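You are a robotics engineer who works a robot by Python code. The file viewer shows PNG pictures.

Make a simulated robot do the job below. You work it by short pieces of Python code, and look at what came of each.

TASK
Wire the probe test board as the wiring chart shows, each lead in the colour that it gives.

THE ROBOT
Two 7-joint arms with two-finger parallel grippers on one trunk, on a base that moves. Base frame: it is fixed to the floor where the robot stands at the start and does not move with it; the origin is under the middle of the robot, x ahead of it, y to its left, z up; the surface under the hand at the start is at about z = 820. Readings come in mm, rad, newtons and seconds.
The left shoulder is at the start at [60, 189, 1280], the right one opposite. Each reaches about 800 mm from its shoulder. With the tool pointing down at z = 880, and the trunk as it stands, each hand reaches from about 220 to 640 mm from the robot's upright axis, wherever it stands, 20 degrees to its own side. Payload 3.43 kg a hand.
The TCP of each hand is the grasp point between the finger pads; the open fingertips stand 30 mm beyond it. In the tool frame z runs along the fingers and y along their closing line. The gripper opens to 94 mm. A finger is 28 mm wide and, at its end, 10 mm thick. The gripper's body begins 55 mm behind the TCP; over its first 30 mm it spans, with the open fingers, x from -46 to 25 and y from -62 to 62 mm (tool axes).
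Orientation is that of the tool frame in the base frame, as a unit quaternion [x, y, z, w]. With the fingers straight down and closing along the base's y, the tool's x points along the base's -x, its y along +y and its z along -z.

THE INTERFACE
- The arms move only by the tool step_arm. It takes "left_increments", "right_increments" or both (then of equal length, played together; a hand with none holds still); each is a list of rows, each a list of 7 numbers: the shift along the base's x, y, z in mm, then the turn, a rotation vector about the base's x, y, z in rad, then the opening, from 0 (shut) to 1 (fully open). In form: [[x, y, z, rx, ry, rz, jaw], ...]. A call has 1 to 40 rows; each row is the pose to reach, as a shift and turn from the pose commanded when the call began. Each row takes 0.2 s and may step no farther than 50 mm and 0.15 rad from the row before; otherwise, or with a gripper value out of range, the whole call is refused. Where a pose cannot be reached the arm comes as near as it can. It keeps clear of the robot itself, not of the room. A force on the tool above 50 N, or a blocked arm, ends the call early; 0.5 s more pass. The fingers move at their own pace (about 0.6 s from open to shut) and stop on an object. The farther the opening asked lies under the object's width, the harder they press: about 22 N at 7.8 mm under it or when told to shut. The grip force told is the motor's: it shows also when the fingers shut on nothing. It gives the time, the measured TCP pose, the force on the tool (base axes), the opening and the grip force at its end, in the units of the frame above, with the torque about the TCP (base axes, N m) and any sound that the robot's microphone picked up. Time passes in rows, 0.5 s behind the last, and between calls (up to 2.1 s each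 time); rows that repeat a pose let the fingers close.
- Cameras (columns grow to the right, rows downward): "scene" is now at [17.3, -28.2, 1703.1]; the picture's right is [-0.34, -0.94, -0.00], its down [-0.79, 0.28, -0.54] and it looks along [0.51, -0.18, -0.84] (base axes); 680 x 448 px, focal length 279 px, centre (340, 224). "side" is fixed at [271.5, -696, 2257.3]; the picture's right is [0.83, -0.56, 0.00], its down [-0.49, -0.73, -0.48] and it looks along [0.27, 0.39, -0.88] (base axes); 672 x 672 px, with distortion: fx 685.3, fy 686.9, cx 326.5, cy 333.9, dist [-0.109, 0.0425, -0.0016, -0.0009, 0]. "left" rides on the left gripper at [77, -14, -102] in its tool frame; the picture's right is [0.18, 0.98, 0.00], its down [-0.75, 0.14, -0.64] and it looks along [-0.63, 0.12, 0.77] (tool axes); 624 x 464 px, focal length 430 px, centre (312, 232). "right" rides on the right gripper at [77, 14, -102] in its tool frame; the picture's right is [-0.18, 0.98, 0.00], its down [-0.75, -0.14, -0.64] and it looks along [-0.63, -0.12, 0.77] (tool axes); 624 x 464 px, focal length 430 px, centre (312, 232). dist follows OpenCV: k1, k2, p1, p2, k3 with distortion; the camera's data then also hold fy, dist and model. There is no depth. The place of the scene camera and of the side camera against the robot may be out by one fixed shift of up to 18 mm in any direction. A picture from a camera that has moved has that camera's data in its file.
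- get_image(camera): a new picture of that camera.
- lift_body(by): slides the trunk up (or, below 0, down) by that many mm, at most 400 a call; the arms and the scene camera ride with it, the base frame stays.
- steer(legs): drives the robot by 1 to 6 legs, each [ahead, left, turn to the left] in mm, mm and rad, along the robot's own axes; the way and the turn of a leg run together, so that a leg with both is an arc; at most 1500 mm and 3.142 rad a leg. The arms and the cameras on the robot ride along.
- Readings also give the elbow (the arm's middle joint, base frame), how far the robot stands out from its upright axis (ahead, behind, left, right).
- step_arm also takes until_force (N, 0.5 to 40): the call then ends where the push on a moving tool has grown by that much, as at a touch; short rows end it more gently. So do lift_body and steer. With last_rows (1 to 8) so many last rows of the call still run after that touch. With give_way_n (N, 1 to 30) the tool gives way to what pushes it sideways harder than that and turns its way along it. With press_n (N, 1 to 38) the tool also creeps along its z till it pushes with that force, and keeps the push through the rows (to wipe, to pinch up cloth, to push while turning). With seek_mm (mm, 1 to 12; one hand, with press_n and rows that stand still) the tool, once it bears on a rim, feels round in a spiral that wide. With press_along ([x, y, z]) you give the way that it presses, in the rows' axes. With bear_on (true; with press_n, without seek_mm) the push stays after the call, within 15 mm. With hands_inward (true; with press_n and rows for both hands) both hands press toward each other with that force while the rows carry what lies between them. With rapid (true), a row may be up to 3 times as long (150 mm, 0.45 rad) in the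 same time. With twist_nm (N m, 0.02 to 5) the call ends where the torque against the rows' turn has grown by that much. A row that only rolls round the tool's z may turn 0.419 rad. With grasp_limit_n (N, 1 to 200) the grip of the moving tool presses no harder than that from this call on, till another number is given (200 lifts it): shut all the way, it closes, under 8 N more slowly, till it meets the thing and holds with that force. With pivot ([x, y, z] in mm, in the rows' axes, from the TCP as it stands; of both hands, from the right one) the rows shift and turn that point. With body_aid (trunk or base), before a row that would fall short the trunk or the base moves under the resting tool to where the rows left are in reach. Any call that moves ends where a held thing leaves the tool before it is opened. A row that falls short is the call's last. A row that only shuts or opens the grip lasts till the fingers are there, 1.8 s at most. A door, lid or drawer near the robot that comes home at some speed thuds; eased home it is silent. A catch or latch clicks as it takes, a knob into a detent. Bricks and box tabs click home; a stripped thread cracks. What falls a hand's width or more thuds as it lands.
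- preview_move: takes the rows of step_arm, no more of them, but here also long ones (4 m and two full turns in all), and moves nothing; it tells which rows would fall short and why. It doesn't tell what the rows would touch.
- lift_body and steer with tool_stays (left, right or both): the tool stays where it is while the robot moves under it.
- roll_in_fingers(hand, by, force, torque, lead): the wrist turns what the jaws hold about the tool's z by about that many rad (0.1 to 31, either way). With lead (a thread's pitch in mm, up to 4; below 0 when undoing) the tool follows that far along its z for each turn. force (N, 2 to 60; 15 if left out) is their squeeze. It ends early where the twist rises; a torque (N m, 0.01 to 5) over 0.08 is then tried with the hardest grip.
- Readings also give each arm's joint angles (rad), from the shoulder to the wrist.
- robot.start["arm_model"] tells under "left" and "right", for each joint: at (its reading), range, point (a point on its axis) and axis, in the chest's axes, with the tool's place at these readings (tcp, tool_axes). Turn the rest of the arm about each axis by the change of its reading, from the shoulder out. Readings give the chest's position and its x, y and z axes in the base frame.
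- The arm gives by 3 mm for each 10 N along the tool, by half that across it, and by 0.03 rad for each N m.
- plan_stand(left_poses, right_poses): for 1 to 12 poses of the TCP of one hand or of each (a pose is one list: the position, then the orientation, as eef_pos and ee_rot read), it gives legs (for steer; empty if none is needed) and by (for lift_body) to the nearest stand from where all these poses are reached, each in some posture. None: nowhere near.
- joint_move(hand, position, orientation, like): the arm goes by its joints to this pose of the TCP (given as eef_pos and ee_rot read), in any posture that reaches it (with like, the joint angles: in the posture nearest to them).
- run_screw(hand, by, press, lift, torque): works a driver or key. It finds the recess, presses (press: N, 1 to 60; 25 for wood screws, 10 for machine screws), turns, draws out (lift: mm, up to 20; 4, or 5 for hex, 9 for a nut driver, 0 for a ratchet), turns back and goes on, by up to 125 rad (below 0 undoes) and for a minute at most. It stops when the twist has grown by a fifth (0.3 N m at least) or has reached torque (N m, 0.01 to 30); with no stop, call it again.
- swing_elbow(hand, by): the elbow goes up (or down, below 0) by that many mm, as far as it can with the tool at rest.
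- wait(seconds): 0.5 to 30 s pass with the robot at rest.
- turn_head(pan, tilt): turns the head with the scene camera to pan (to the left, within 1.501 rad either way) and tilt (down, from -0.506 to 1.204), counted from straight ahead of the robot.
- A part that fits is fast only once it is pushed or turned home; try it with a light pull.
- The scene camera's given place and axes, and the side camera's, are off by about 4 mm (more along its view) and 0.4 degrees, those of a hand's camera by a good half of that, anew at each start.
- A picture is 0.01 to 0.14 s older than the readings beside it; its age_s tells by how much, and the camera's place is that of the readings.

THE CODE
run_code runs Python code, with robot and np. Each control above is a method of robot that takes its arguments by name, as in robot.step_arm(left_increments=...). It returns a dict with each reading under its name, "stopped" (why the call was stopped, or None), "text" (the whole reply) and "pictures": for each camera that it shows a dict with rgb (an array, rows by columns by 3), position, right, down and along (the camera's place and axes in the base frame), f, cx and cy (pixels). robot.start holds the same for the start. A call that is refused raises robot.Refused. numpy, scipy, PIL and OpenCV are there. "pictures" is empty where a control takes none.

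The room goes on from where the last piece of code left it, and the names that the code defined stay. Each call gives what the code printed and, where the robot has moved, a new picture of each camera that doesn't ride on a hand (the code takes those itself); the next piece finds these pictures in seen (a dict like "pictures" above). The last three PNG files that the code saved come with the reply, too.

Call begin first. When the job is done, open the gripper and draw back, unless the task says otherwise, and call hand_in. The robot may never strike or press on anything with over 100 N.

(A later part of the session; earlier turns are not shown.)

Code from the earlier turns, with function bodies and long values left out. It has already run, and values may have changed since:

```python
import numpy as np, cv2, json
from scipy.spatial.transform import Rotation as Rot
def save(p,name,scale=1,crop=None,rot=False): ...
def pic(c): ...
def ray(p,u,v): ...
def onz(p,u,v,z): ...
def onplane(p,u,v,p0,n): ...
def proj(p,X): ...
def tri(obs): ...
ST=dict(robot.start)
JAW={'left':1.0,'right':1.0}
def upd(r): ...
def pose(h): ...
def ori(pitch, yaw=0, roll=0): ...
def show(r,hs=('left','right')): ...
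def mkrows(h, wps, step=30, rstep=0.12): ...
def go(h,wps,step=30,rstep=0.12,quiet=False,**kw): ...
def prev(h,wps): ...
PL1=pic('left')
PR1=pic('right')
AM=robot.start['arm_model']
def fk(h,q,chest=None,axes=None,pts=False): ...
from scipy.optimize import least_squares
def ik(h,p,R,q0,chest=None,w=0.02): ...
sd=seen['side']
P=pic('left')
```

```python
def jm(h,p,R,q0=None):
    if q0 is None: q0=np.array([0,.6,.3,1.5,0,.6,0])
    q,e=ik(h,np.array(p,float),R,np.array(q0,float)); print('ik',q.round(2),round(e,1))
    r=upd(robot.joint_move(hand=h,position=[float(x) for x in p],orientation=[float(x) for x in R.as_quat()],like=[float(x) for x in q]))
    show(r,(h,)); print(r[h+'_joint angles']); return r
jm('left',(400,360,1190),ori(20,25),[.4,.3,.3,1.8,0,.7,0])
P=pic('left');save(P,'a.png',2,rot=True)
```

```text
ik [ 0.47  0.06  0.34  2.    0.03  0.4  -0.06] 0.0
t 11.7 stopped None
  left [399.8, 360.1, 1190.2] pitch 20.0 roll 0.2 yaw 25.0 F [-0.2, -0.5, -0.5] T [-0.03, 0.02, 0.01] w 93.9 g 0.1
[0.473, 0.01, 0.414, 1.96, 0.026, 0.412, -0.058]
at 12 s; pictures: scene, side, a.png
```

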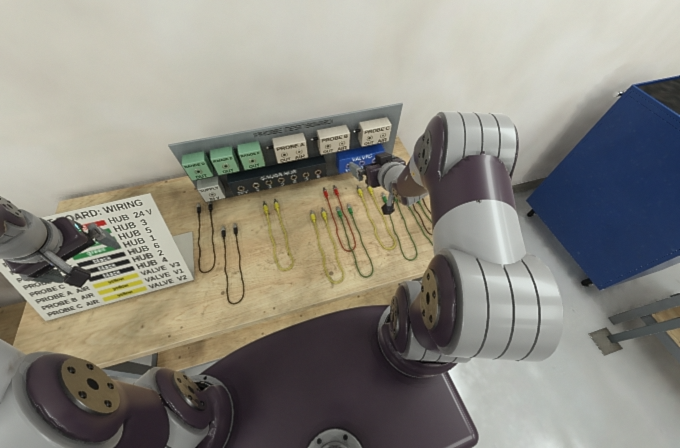

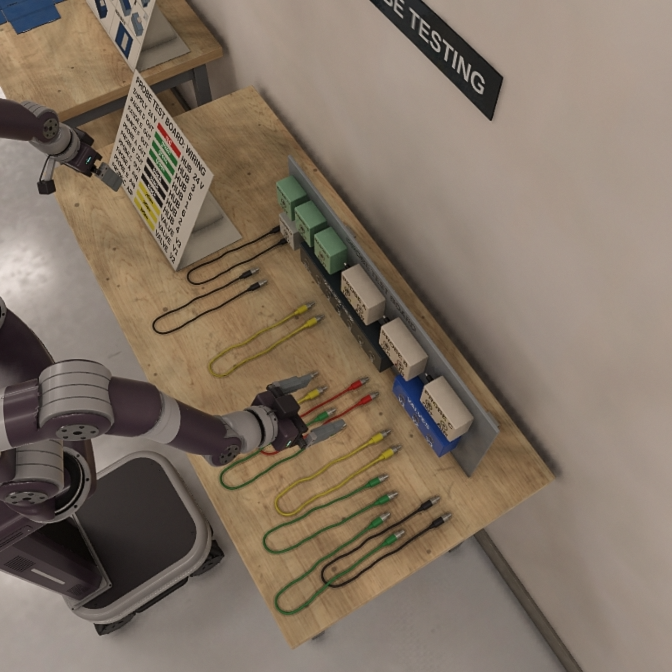

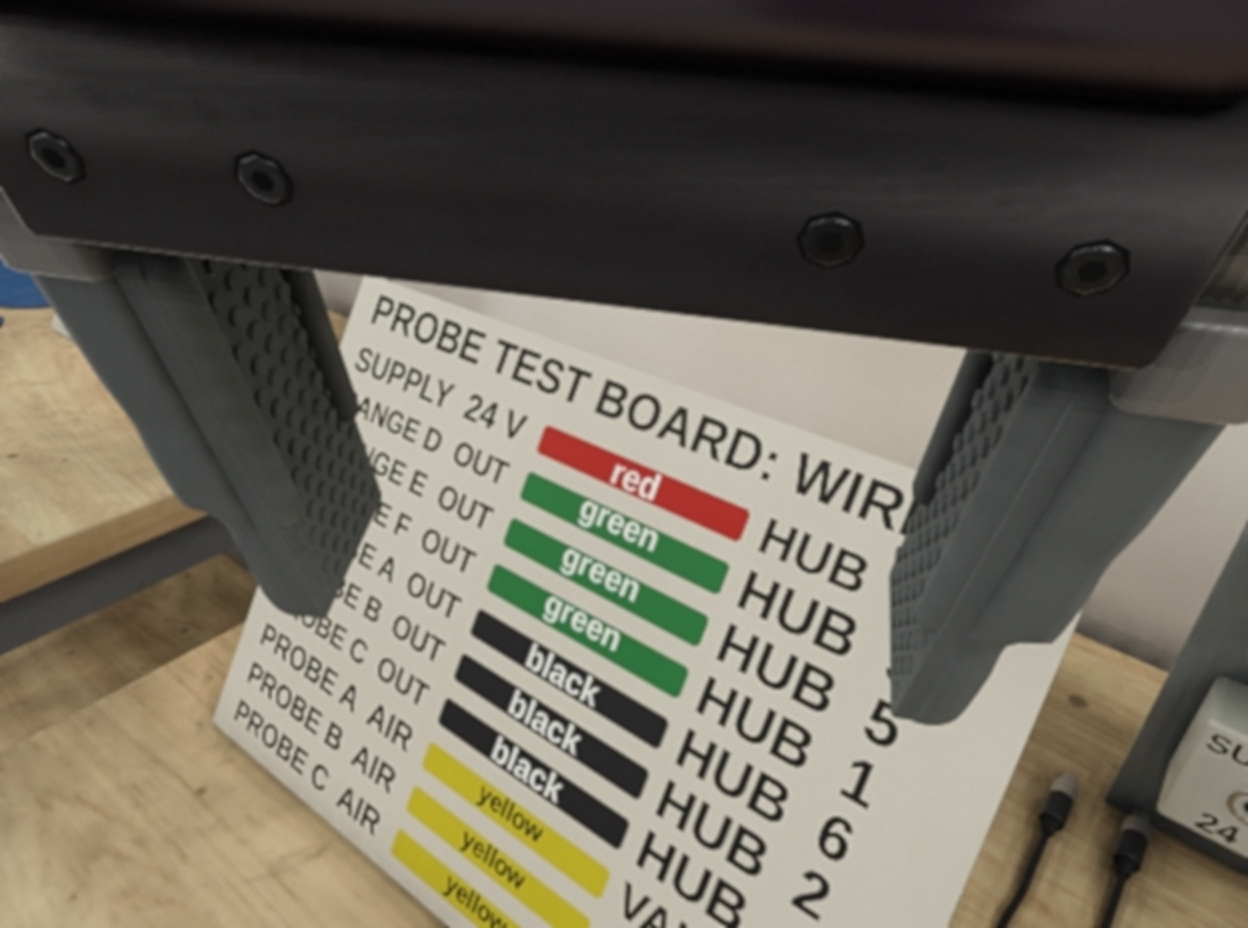

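```python
def go(h,wps,step=30,rstep=0.12,quiet=False,check=True,**kw):
    rows,j=mkrows(h,wps,step,rstep)
    assert len(rows)<=40,len(rows)
    if check:
        t=robot.preview_move(**{h+'_increments':rows})['text']
        if 'every row is in reach' not in t: raise RuntimeError(t)
    r=upd(robot.step_arm(**{h+'_increments':rows},**kw)); JAW[h]=j
    if not quiet or r['stopped']: show(r,(h,))
    return r
go('right',[((480,-300,1200),None)])
jm('right',(480,-300,1200),ori(15,0),[.3,.3,.3,1.8,0,.7,-.3])
go('left',[((390,280,1080),ori(12,25))])
P=pic('left');save(P,'a.png',2,rot=True)
P=pic('right');save(P,'b.png',2,rot=True)
```

```text
t 13.4 stopped None
  right [476.7, -300.6, 1202.0] pitch 60.2 roll -0.0 yaw 0.3 F [-0.7, 0.6, -0.7] T [0.0, -0.01, -0.04] w 94.0 g 0.0
ik [ 0.29  0.28  0.27  1.74  0.13  0.61 -0.39] 0.0
t 16.0 stopped None
  right [480.5, -299.7, 1200.5] pitch 15.1 roll 0.2 yaw 0.3 F [0.4, 0.2, 0.6] T [0.0, 0.01, -0.01] w 94.0 g 0.1
[0.298, 0.265, 0.283, 1.731, 0.136, 0.614, -0.401]
t 17.5 stopped None
  left [386.7, 279.0, 1080.0] pitch 12.1 roll -0.1 yaw 25.1 F [0.1, 0.0, -0.6] T [0.01, -0.02, 0.03] w 93.9 g 0.1
at 17 s; pictures: scene, side, a.png, b.png
```

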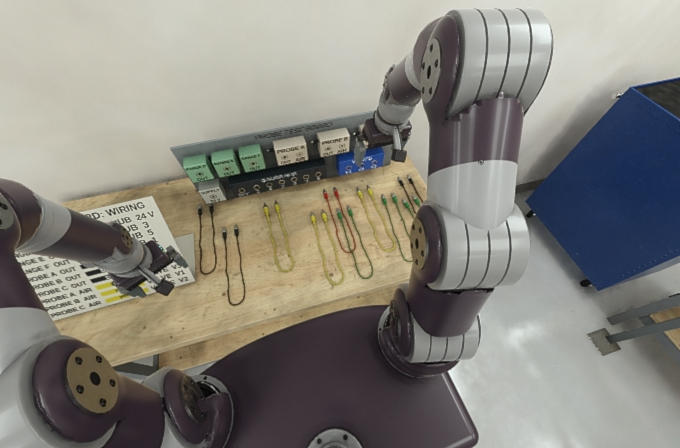

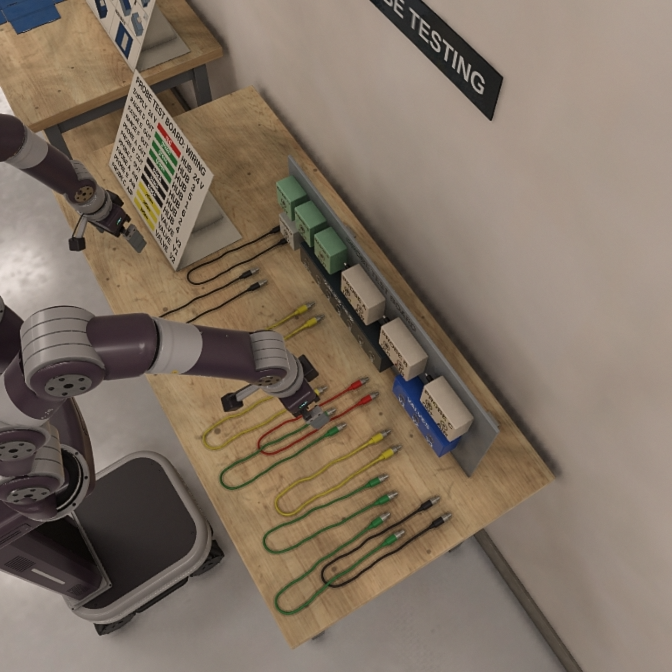

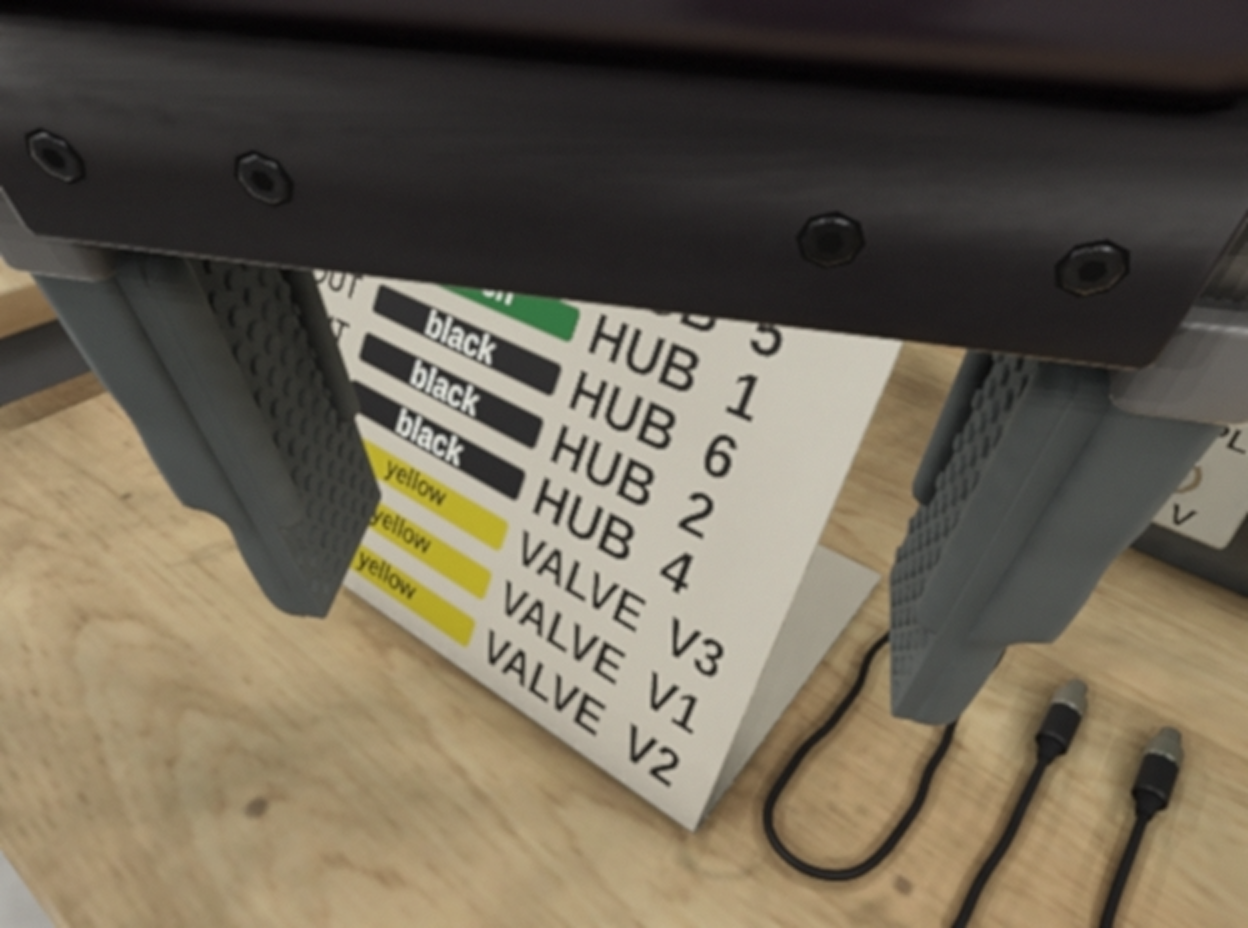

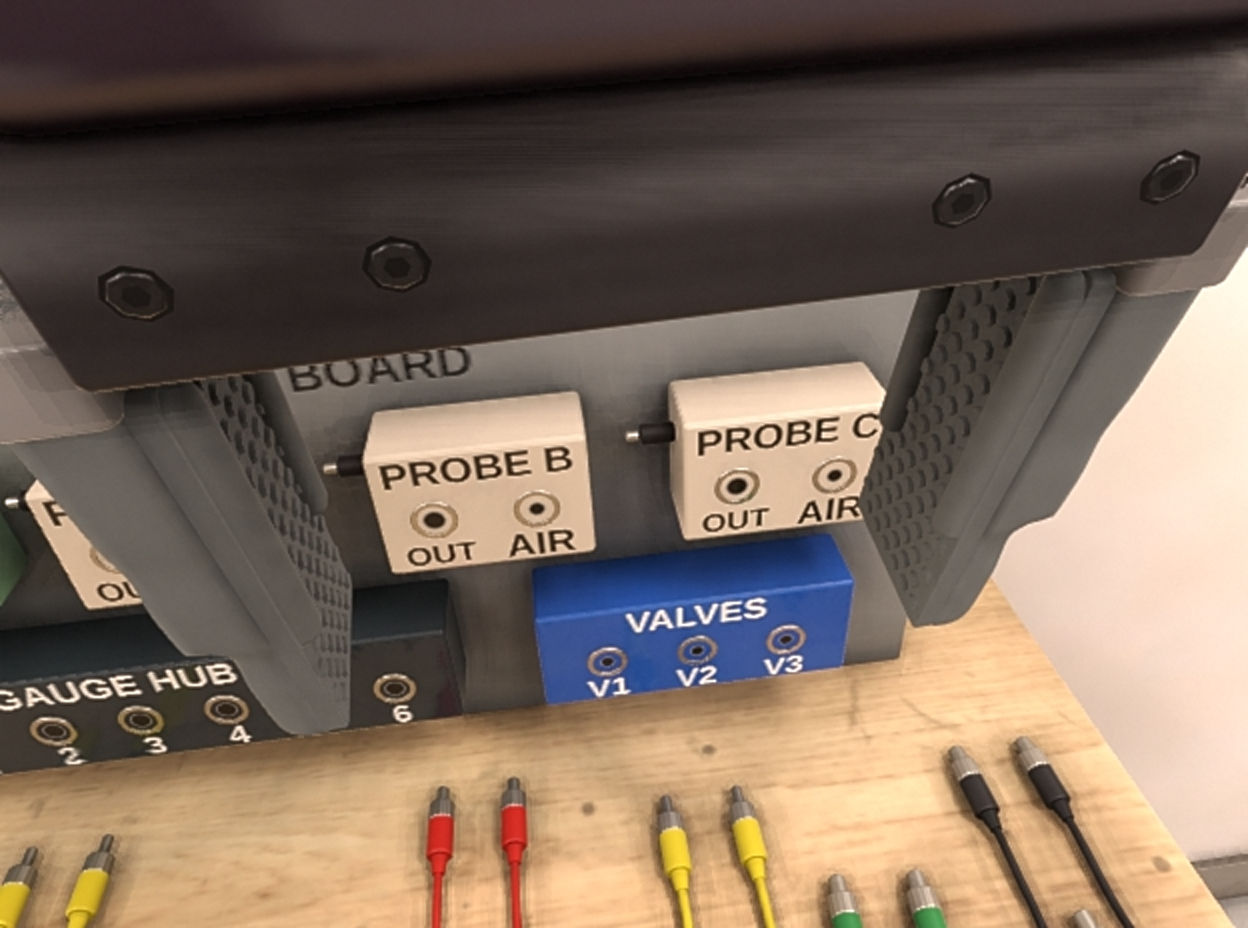

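```python
go('left',[((390,170,1150),ori(20,0))],quiet=True)
r=upd(robot.lift_body(by=-70)); show(r); print(r['chest position'])
VIEWS=[]
def view(h,tag=''):
    r=upd(robot.wait(seconds=0.5))
    p=pic(h); p['hand']=h; p['pose']=pose(h); p['tag']=tag; p['q']=ST[h+'_joint angles']; return p
for p,R in [((560,-380,1120),ori(25,0)),((570,-380,1000),ori(25,0)),((570,-230,1000),ori(25,0)),((560,-230,1120),ori(25,0)),((560,-80,1120),ori(25,0)),((570,-80,1000),ori(25,0))]:
    go('right',[(p,R)]); VIEWS.append(view('right')); print(ST['right_joint angles'],ST['chest position'])
def mosaic(ims,name,nc=2,scale=1,rot=True):
    ims=[(i['rgb'] if isinstance(i,dict) else i) for i in ims]
    if rot: ims=[i[::-1,::-1] for i in ims]
    while len(ims)%nc: ims.append(np.zeros_like(ims[0]))
    save(np.vstack([np.hstack(ims[i:i+nc]) for i in range(0,len(ims),nc)]),name,scale)
mosaic(VIEWS,'a.png')
```

```text
t 20.3 stopped None
  left [391.7, 170.0, 1079.9] pitch 19.9 roll -0.2 yaw -0.0 F [0.0, -0.2, 0.4] T [-0.01, 0.02, 0.0] w 93.9 g 0.1
  right [480.6, -300.4, 1131.6] pitch 15.2 roll 0.1 yaw 0.2 F [0.1, -0.6, 0.3] T [0.01, 0.02, 0.02] w 94.0 g 0.0
[0.8, -0.2, 1209.1]
t 22.3 stopped None
  right [557.8, -378.4, 1118.9] pitch 24.6 roll -0.0 yaw -0.4 F [0.8, -0.5, 0.0] T [0.0, -0.03, -0.01] w 94.0 g 0.0
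[0.431, 0.508, 0.262, 1.429, 0.325, 0.565, -0.667] [1.3, -0.5, 1209.0]
t 24.1 stopped None
  right [574.2, -380.3, 998.9] pitch 24.8 roll 0.1 yaw 0.2 F [0.1, -0.4, 0.8] T [0.0, 0.01, 0.01] w 94.0 g 0.0
[0.419, 0.719, 0.389, 1.319, 0.515, 0.354, -0.874] [1.1, -0.6, 1208.3]
t 26.3 stopped None
  right [568.8, -230.6, 1000.0] pitch 25.2 roll 0.0 yaw -0.0 F [-0.4, -0.3, -0.3] T [0.01, -0.01, -0.01] w 94.0 g 0.0
[0.098, 0.641, 0.344, 1.59, 0.311, 0.136, -0.396] [1.7, -1.2, 1209.8]
t 28.3 stopped None
  right [559.0, -230.3, 1120.1] pitch 25.2 roll 0.0 yaw -0.0 F [0.3, -0.1, 0.0] T [0.0, 0.04, 0.04] w 94.0 g 0.1
[0.101, 0.428, 0.201, 1.677, 0.11, 0.4, -0.192] [1.5, -1.2, 1209.8]
t 31.2 stopped None
  right [560.2, -79.4, 1118.8] pitch 25.2 roll -0.0 yaw 0.1 F [0.9, -0.5, -0.7] T [0.02, -0.04, 0.01] w 94.0 g 0.1
[-0.258, 0.461, 0.206, 1.609, -0.253, 0.45, 0.466] [2.1, 1.2, 1209.0]
t 32.9 stopped None
  right [570.7, -81.2, 1001.5] pitch 24.7 roll -0.1 yaw -0.2 F [0.6, 0.2, 0.4] T [0.01, -0.02, -0.02] w 94.0 g 0.1
[-0.25, 0.66, 0.361, 1.496, -0.487, 0.229, 0.705] [2.9, -0.9, 1208.4]
at 33 s; pictures: scene, side, a.png
```

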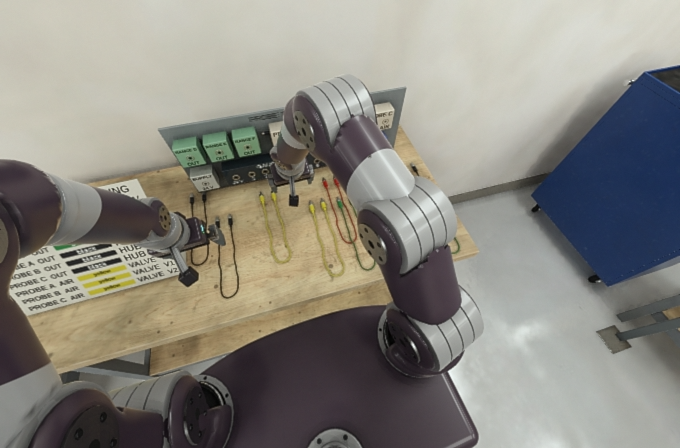

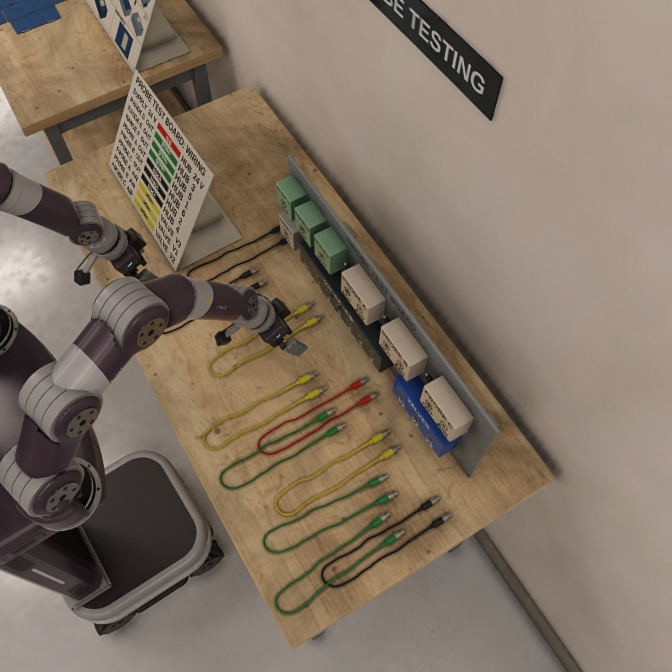

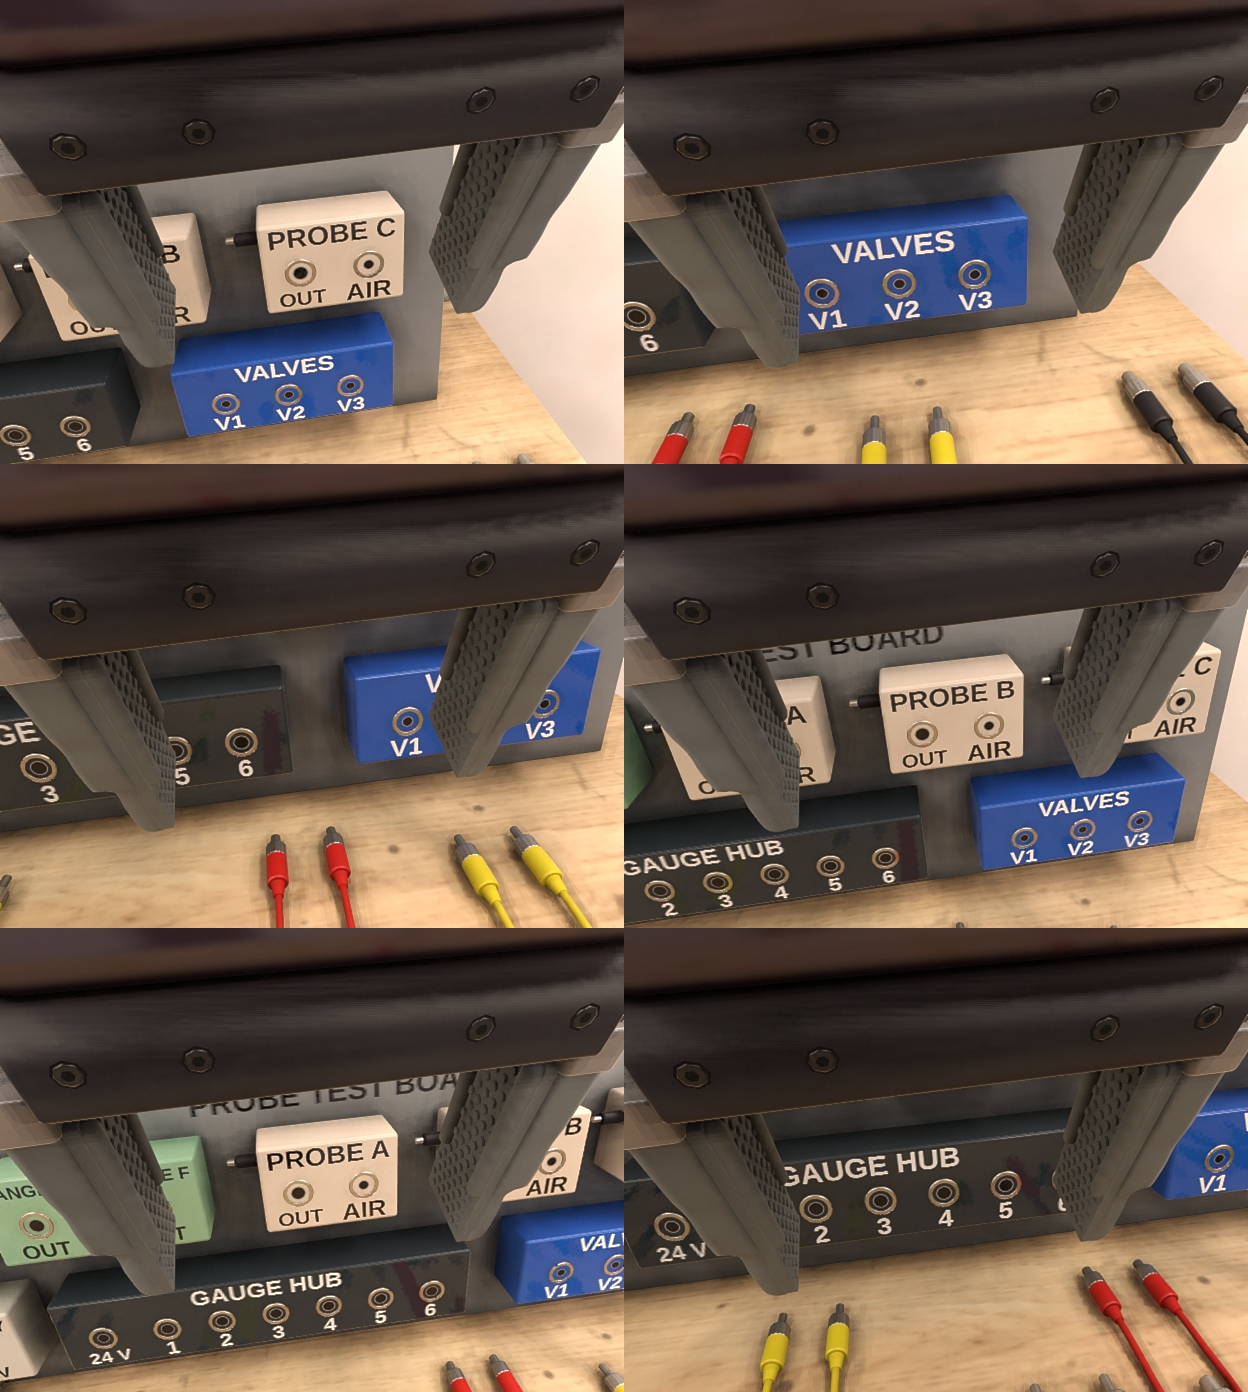

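```python
go('right',[((500,-330,1120),ori(20,0))],quiet=True)
for p,R in [((570,140,1120),ori(25,0)),((580,140,1000),ori(25,0)),((580,20,1000),ori(25,0)),((570,20,1120),ori(25,0)),((560,-90,1120),ori(25,0)),((570,-90,1000),ori(25,0))]:
    go('left',[(p,R)],quiet=True); VIEWS.append(view('left')); print(ST['left_joint angles'],ST['chest position'])
mosaic(VIEWS[6:],'a.png')
```

```text
[-0.112, 0.353, 0.415, 1.468, -0.106, 0.473, 0.19] [3.2, -1.2, 1208.8]
[-0.119, 0.567, 0.55, 1.381, -0.257, 0.213, 0.361] [3.3, -1.2, 1208.8]
[-0.367, 0.627, 0.572, 1.201, -0.431, 0.36, 0.74] [1.2, -1.2, 1209.4]
[-0.38, 0.433, 0.45, 1.283, -0.281, 0.585, 0.583] [1.0, -1.1, 1209.4]
[-0.595, 0.599, 0.368, 1.084, -0.351, 0.754, 0.812] [1.1, -1.6, 1209.4]
[-0.583, 0.799, 0.466, 1.007, -0.471, 0.55, 0.956] [1.4, -1.6, 1209.4]
at 49 s; pictures: scene, side, a.png
```

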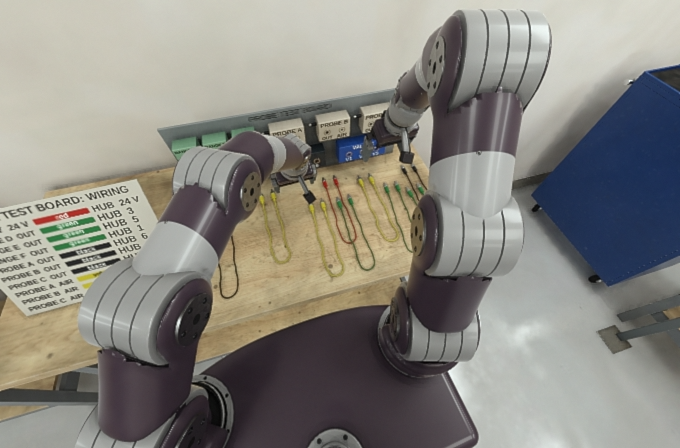

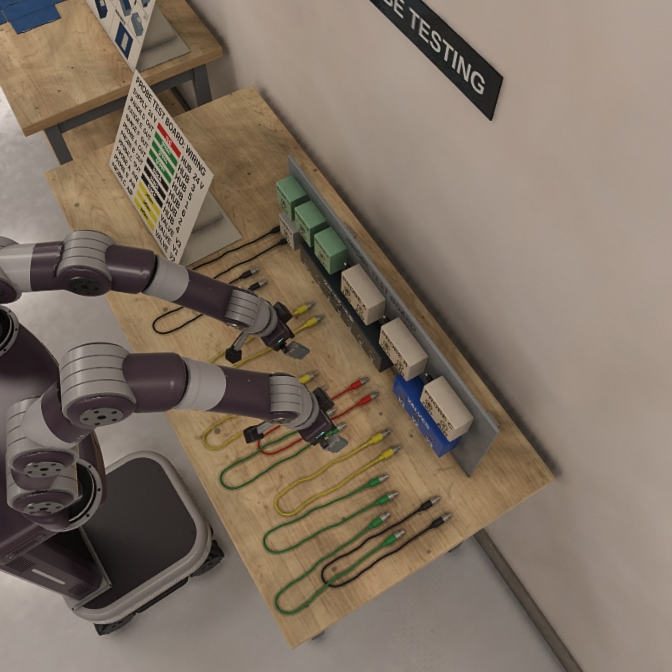

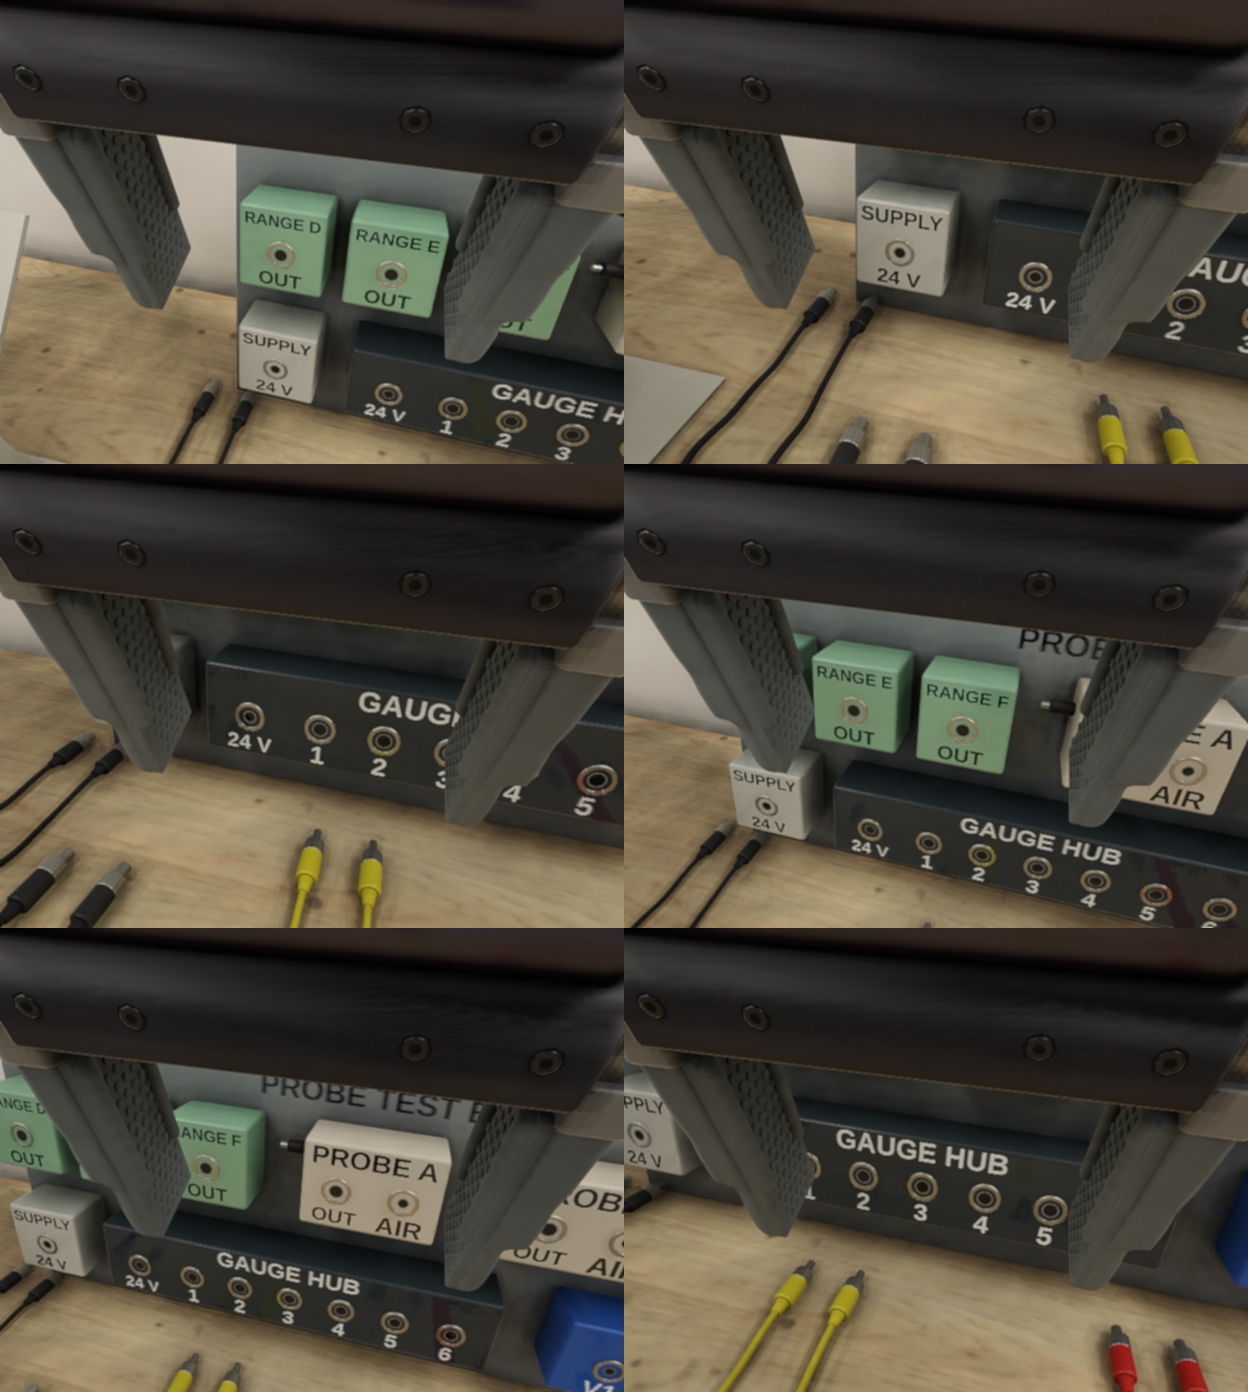

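```python
def mz(k,x,y): # mosaic coords -> (view idx,u,v)
    c=int(x//624); rr=int(y//464); return (k+rr*2+c, 623-(x-624*c), 463-(y-464*rr))
OB={
'Co':[mz(0,300,272)],'Ca':[mz(0,369,264),mz(0,1180,701)],
'Bo':[mz(0,922,734),mz(6,549,1229)],'Ba':[mz(0,989,726),mz(0,551,1161)],
'Ao':[mz(0,298,1192),mz(6,335,1191)],'Aa':[mz(0,363,1184),mz(6,1188,771),mz(6,403,1203)],
'D':[mz(6,281,255),mz(6,21,1135)],'E':[mz(6,391,274),mz(6,853,710),mz(0,36,1226)],'F':[mz(6,962,730),mz(6,205,1168)],
'S':[mz(6,274,369),mz(6,900,252),mz(6,766,805),mz(6,47,1244),mz(6,639,1134)],
'H24':[mz(0,103,1338),mz(0,672,1226),mz(6,388,393),mz(6,1035,276),mz(6,249,716),mz(6,870,829),mz(6,139,1264)],
'H1':[mz(0,167,1329),mz(6,452,408),mz(6,319,728),mz(6,928,843),mz(6,192,1276)],
'H2':[mz(0,659,890),mz(0,222,1321),mz(0,816,1209),mz(6,511,421),mz(6,1185,303),mz(6,383,740),mz(6,981,855),mz(6,239,1288),mz(6,863,1176)],
'H3':[mz(0,38,768),mz(0,717,882),mz(0,275,1313),mz(0,880,1201),mz(6,572,435),mz(6,1037,868),mz(6,289,1299),mz(6,922,1187)],
'H4':[mz(0,774,874),mz(0,328,1306),mz(0,944,1193),mz(6,1095,881),mz(6,340,1310),mz(6,984,1198)],
'H5':[mz(0,15,435),mz(0,830,866),mz(0,380,1298),mz(0,1005,1185),mz(6,597,780),mz(6,1156,895),mz(6,394,1323),mz(6,1050,1210)],
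'H6':[mz(0,75,426),mz(0,241,742),mz(0,885,858),mz(0,432,1291),mz(6,1219,909),mz(6,451,1335)],
'V1':[mz(0,226,404),mz(0,822,293),mz(0,407,721),mz(0,1024,838),mz(0,561,1273),mz(0,1219,1158)],
'V2':[mz(0,288,394),mz(0,899,284),mz(0,1082,829)],
'V3':[mz(0,350,385),mz(0,974,274),mz(0,1139,821)]}
for p in(PL1,PR1): VIEWS.append(p)
PL1['hand']='left';PR1['hand']='right'
def r2(k,x,y): return (k,623-(x-.5)/2,463-(y-.5)/2)
OB['D'].append(r2(12,416,780));OB['E'].append(r2(12,614,821));OB['F'].append(r2(12,829,865))
OB['Bo'].append(r2(13,451,867));OB['Ba'].append(r2(13,584,843));OB['Co'].append(r2(13,843,795));OB['Ca'].append(r2(13,969,772))
SK={}
for n,ob in OB.items():
    X,res=tri([(VIEWS[k],u,v) for k,u,v in ob]); SK[n]=X; print(n,X.round(1),np.abs(res).max())
```

```text
Co [ 713.6 -389.2 1019.3] 0.1
Ca [ 710.7 -439.6 1018.7] 0.8
Bo [ 719.9 -238.8 1019.8] 0.8
Ba [ 716.6 -288.5 1019.6] 0.5
Ao [ 719.8  -88.6 1025. ] 0.2
Aa [ 729.2 -139.4 1018.5] 1.0
D [ 742.8  185.2 1020.9] 0.4
E [ 739.1  101.3 1020.3] 1.5
F [ 734.8   17.  1020.1] 0.9
S [744.7 186.4 905. ] 0.9
H24 [738.8  86.3 905.4] 1.5
H1 [735.2  33.5 905.6] 1.4
H2 [733.  -12.6 904.9] 1.2
H3 [731.  -58.7 904.1] 1.5
H4 [ 727.9 -104.5  904.6] 1.5
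H5 [ 725.2 -150.7  904.7] 1.4
H6 [ 723.3 -197.2  904. ] 2.1
V1 [ 715.5 -317.1  904.3] 1.5
V2 [ 715.3 -368.8  901.9] 0.8
V3 [ 712.3 -421.1  901.9] 1.0
at 49 s; pictures: none, as the robot has not moved
```

```python
def rect(p,O,ex,ey,w,h,s):
    # image with centre O, columns along ex, rows along ey; s px per mm
    xs=(np.arange(int(w*s))-(int(w*s)-1)/2)/s; ys=(np.arange(int(h*s))-(int(h*s)-1)/2)/s
    G=np.array(O,float)+xs[None,:,None]*np.array(ex,float)+ys[:,None,None]*np.array(ey,float)
    uv=proj(p,G.reshape(-1,3)).reshape(len(ys),len(xs),2).astype(np.float32)
    z=(G-p['position'])@p['along']; uv[z<=1]=-100
    return cv2.remap(p['rgb'],uv[...,0],uv[...,1],cv2.INTER_CUBIC)
YAW=-3.0
NB=np.array([np.cos(np.radians(YAW)),np.sin(np.radians(YAW)),0]); EY=np.array([-NB[1],NB[0],0]); EZ=np.array([0,0,1.])
def centre(p,X,rng=3.0):
    s=5; im=rect(p,X,-EY,-EZ,40,40,s).astype(np.float32).mean(2)
    yy,xx=np.mgrid[:im.shape[0],:im.shape[1]]; c0=(im.shape[0]-1)/2
    g=cv2.GaussianBlur(im,(0,0),1.5)
    th=np.linspace(0,2*np.pi,48,endpoint=False); rs=np.arange(2,14.1,0.4)*s
    def cost(d):
        mx=(c0+d[0]*s+rs[:,None]*np.cos(th)).astype(np.float32); my=(c0+d[1]*s+rs[:,None]*np.sin(th)).astype(np.float32)
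        v=cv2.remap(g,mx,my,cv2.INTER_LINEAR)
        return v.var(1).mean()/v.var()
    best=min(((cost((a,b)),a,b) for a in np.arange(-rng,rng+.01,.5) for b in np.arange(-rng,rng+.01,.5)))
    best=min(((cost((best[1]+a,best[2]+b)),best[1]+a,best[2]+b) for a in np.arange(-.4,.41,.1) for b in np.arange(-.4,.41,.1)))
    return X-EY*best[1]-EZ*best[2],best[0]
OB2={};ims=[]
for n,ob in OB.items():
    OB2[n]=[]
    for k,u,v in ob:
        X=onplane(VIEWS[k],u,v,[733.7,0,0],NB); X2,c=centre(VIEWS[k],X,2); uv=proj(VIEWS[k],X2); OB2[n].append((k,uv[0],uv[1]))
        if len(ims)<48 and len(OB2[n])<=3: ims.append(rect(VIEWS[k],X2,-EY,-EZ,36,36,4))
mosaic(ims,'a.png',8,rot=False)
# bundle adjustment with camera mount corrections
def corr(p,c):
    R=np.array([p['right'],p['down'],p['along']],float).T
    R2=R@Rot.from_rotvec(c[3:6]).as_matrix(); q=dict(p)
    q['position']=np.array(p['position'])+R@c[:3]; q['right'],q['down'],q['along']=R2.T
    return q
names=list(OB2)
def resid(x):
    C={'left':x[:6],'right':x[6:12]}; out=[]
    V=[corr(p,C[p['hand']]) for p in VIEWS]
    x0,yaw,tilt=x[12:15]
    for i,n in enumerate(names):
        y,z=x[15+2*i:17+2*i]; X=np.array([x0+y*np.tan(-yaw)+tilt*(z-960),y,z])
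        for k,u,v in OB2[n]: out+=list((proj(V[k],X)-[u,v])/0.4)
    for c in C.values(): out+=list(c[:3]/2.0)+list(c[3:]/0.004)
    return np.array(out)
x0=np.r_[np.zeros(12),733.7,-.052,0,np.concatenate([SK[n][1:] for n in names])]
s=least_squares(resid,x0,x_scale='jac'); x=s.x
print(x[:6],x[6:12],x[12],np.degrees(x[13:15]),'rms',np.sqrt((s.fun[:-12]**2).mean())*.4)
for i,n in enumerate(names): print(n,x[15+2*i:17+2*i].round(1),end='; ')
```

```text
[ 0.285  0.227  0.151  0.002 -0.003  0.001] [-0.189 -0.27  -0.227 -0.002 -0.     0.   ] 733.8472122523149 [-3.217 -0.036] rms 0.5865362886417463
Co [-389.1 1019.9]; Ca [-438.9 1019.6]; Bo [-239.4 1019.7]; Ba [-289.2 1019.6]; Ao [ -89.3 1019.5]; Aa [-138.8 1019.9]; D [ 185.2 1019.9]; E [ 100.8 1019.8]; F [  16.1 1019.8]; S [185.3 904.5]; H24 [ 85.8 904.9]; H1 [ 32.7 904.8]; H2 [-13.2 904.9]; H3 [-59.5 904.7]; H4 [-105.2  904.8]; H5 [-151.4  904.9]; H6 [-197.5  904.7]; V1 [-317.4  904.5]; V2 [-368.8  904. ]; V3 [-420.7  904. ];
at 49 s; pictures: a.png
```

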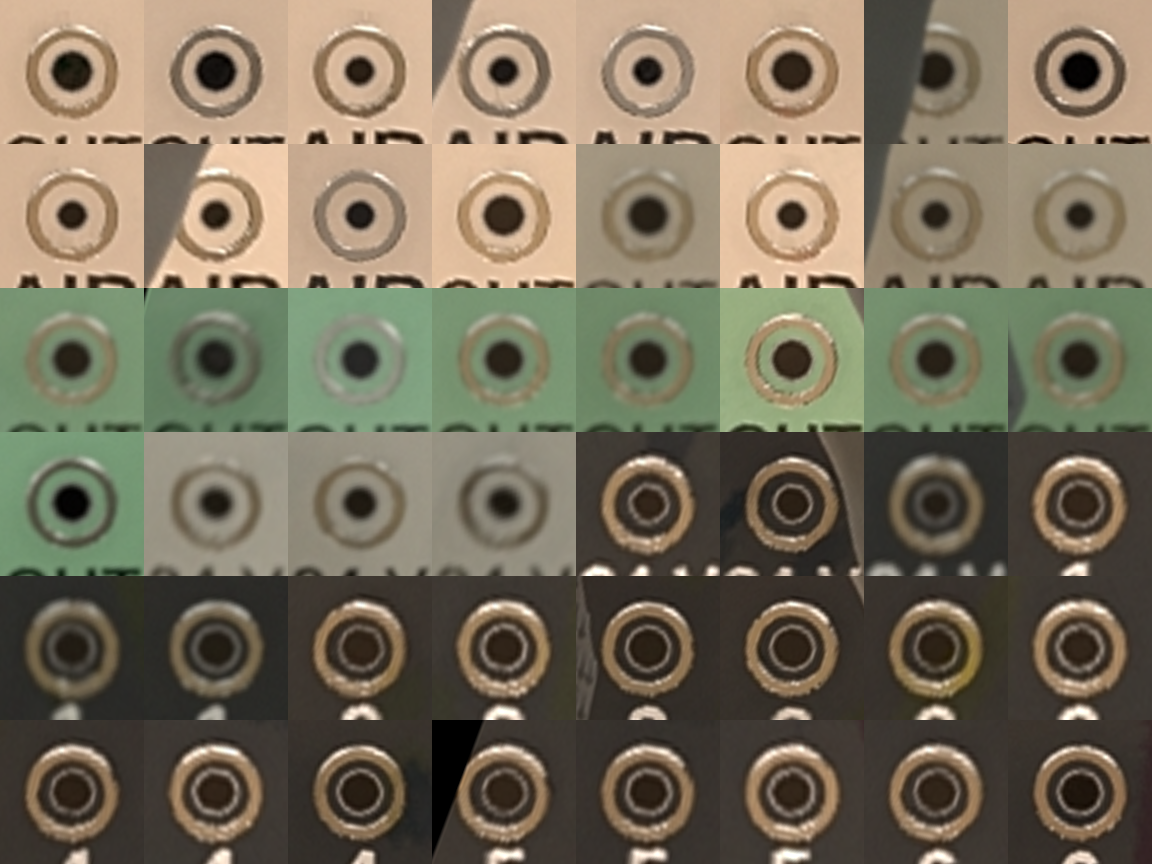

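```python
CC={'left':x[:6].copy(),'right':x[6:12].copy()}
X0,YAW=x[12],np.degrees(x[13])
NB=np.array([np.cos(np.radians(YAW)),np.sin(np.radians(YAW)),0]); EY=np.array([-NB[1],NB[0],0])
SK={n:np.array([X0+x[15+2*i]*np.tan(-x[13]),x[15+2*i],1019.8 if x[16+2*i]>960 else 904.7]) for i,n in enumerate(names)}
def view(h,tag='',wait=True):
    if wait: upd(robot.wait(seconds=0.5))
    p=corr(pic(h),CC[h]); p['hand']=h; p['pose']=pose(h); p['tag']=tag; p['q']=ST[h+'_joint angles']; return p
PV=[]
for p,R in [((590,15,930),ori(5,0)),((600,15,880),ori(25,0)),((560,170,930),ori(5,0)),((570,170,880),ori(25,0))]:
    go('left',[((p[0],p[1],max(p[2],930)),None),(p,R)],quiet=True); PV.append(view('left')); print(ST['left_joint angles'],ST['chest position'])
mosaic(PV,'a.png')
```

```text
[-0.328, 1.11, 0.243, 0.899, -0.033, 0.806, 0.342] [3.8, -0.6, 1207.8]
[-0.365, 1.002, 0.553, 0.944, -0.606, 0.276, 0.927] [2.8, -0.2, 1208.7]
[-0.037, 0.84, 0.461, 1.155, -0.007, 0.597, 0.044] [2.2, -1.0, 1208.2]
[-0.04, 0.733, 0.853, 1.063, -0.246, 0.063, 0.283] [3.0, 1.0, 1208.0]
at 58 s; pictures: scene, side, a.png
```

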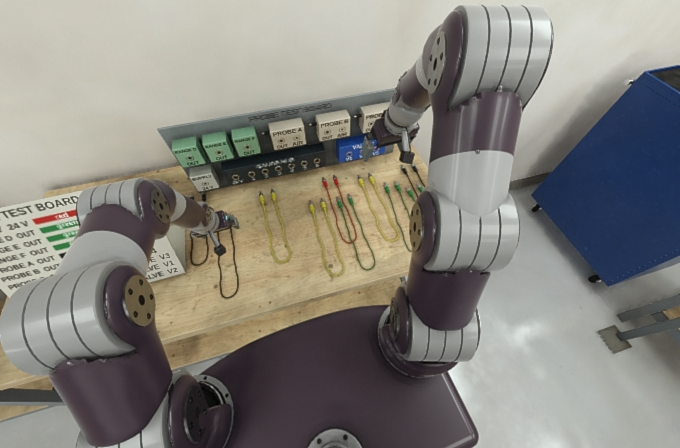

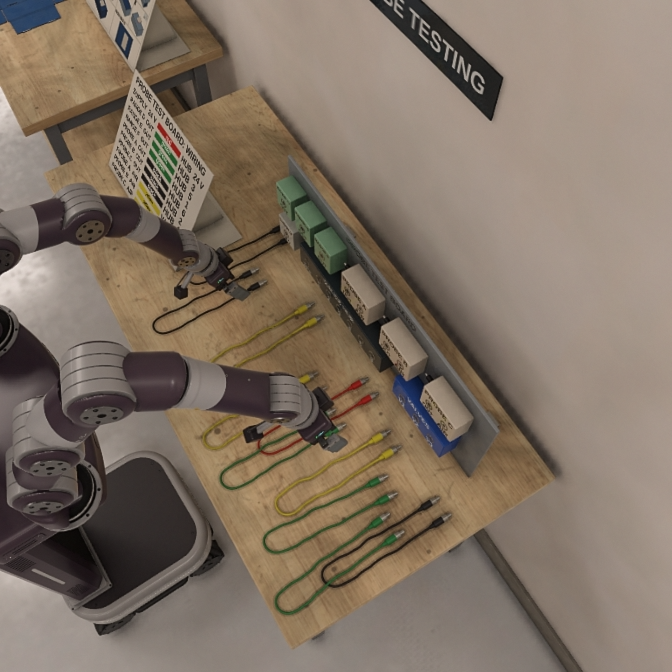

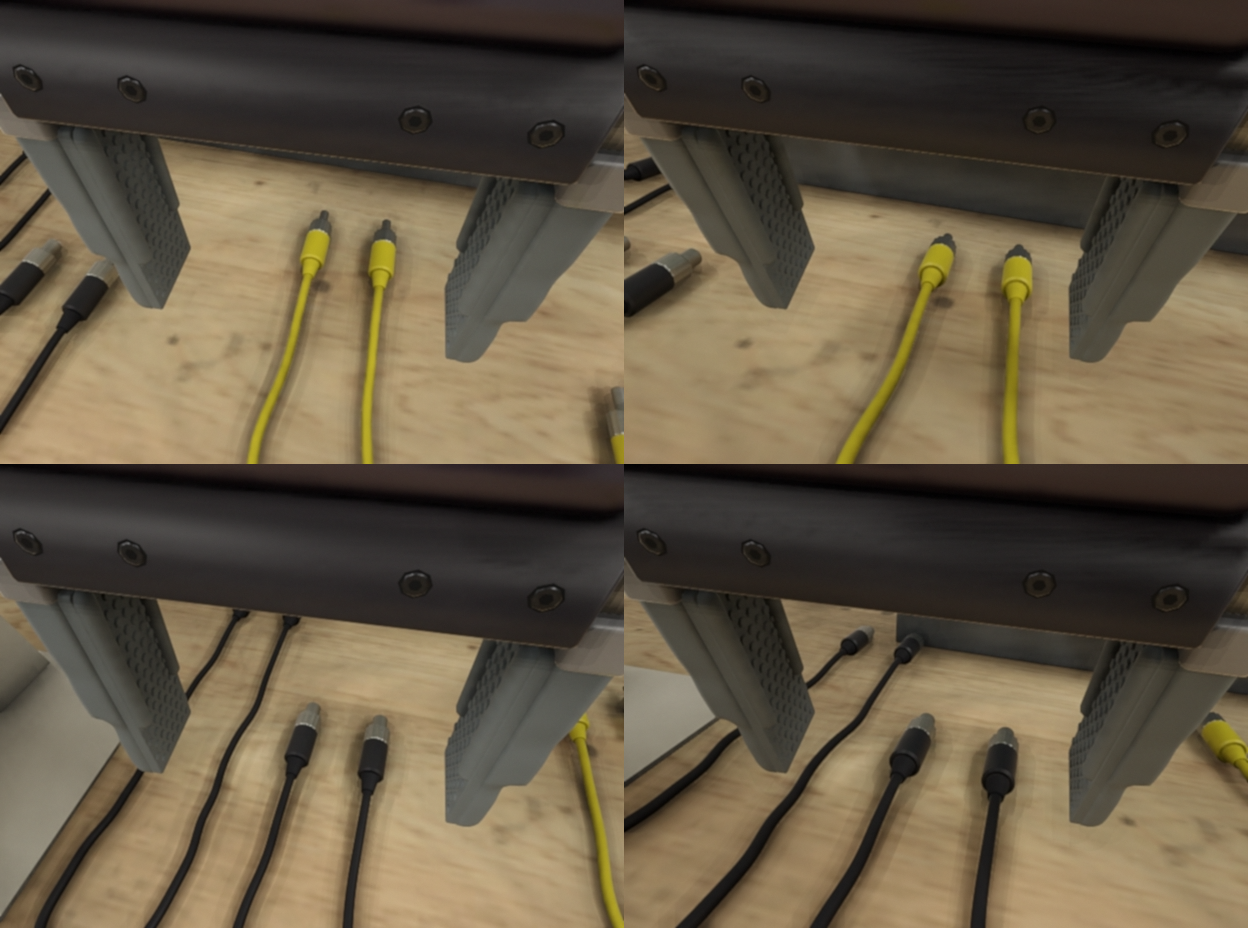

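```python
go('left',[((520,170,1000),ori(15,0))],quiet=True)
f=lambda *a:(lambda k,u,v:(PV[k],u,v))(*mz(0,*a))
print(tri([f(322,287),f(943,302)]),tri([f(172,340),f(743,343)]),tri([f(260,183),f(874,216)]))
print('tips',tri([f(386,221),f(1019,246)]),tri([f(380,718),f(1005,731)]))
EX=np.array([1.,0,0]);EYb=np.array([0,1.,0])
def top(p,x,y,z,w,h,s,grid=None):
    im=rect(p,[x,y,z],-EYb,-EX,w,h,s).copy()
    if grid:
        H,W=im.shape[:2]
        for gy in np.arange(np.ceil((y-w/2)/grid)*grid,y+w/2,grid):
            u=int(round((y-gy)*s+(W-1)/2)); cv2.line(im,(u,0),(u,12),(0,0,255),1); cv2.putText(im,'%d'%gy,(u+2,22),0,.4,(0,0,255),1)
            for gx in np.arange(np.ceil((x-h/2)/grid)*grid,x+h/2,grid):
                v=int(round((x-gx)*s+(H-1)/2)); cv2.circle(im,(u,v),1,(0,0,255),-1)
        for gx in np.arange(np.ceil((x-h/2)/grid)*grid,x+h/2,grid):
            v=int(round((x-gx)*s+(H-1)/2)); cv2.line(im,(0,v),(12,v),(0,0,255),1); cv2.putText(im,'%d'%gx,(14,v+4),0,.4,(0,0,255),1)
    return im
save(np.hstack([top(PV[0],650,15,828,80,110,8,10),top(PV[2],610,172,828,80,110,8,10)]),'a.png')
save(top(pic('side'),560,-100,823,1100,620,1.2,50),'b.png')
```

```text
(array([658.1  ,  18.126, 822.499]), [array([1. , 0.1]), array([-1.4, -0.1])]) (array([608.506,  90.236, 822.399]), [array([ 0.4, -0.1]), array([-0.7,  0.1])]) (array([746.136,  79.211, 821.457]), [array([ 0.9, -0. ]), array([-1.1, -0.1])])
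tips (array([713.486, -16.015, 830.66 ]), [array([0.1, 0. ]), array([-0.2,  0. ])]) (array([656.091, 144.583, 827.84 ]), [array([-0.5, -0.1]), array([0.5, 0.1])])
at 60 s; pictures: scene, side, a.png, b.png
```

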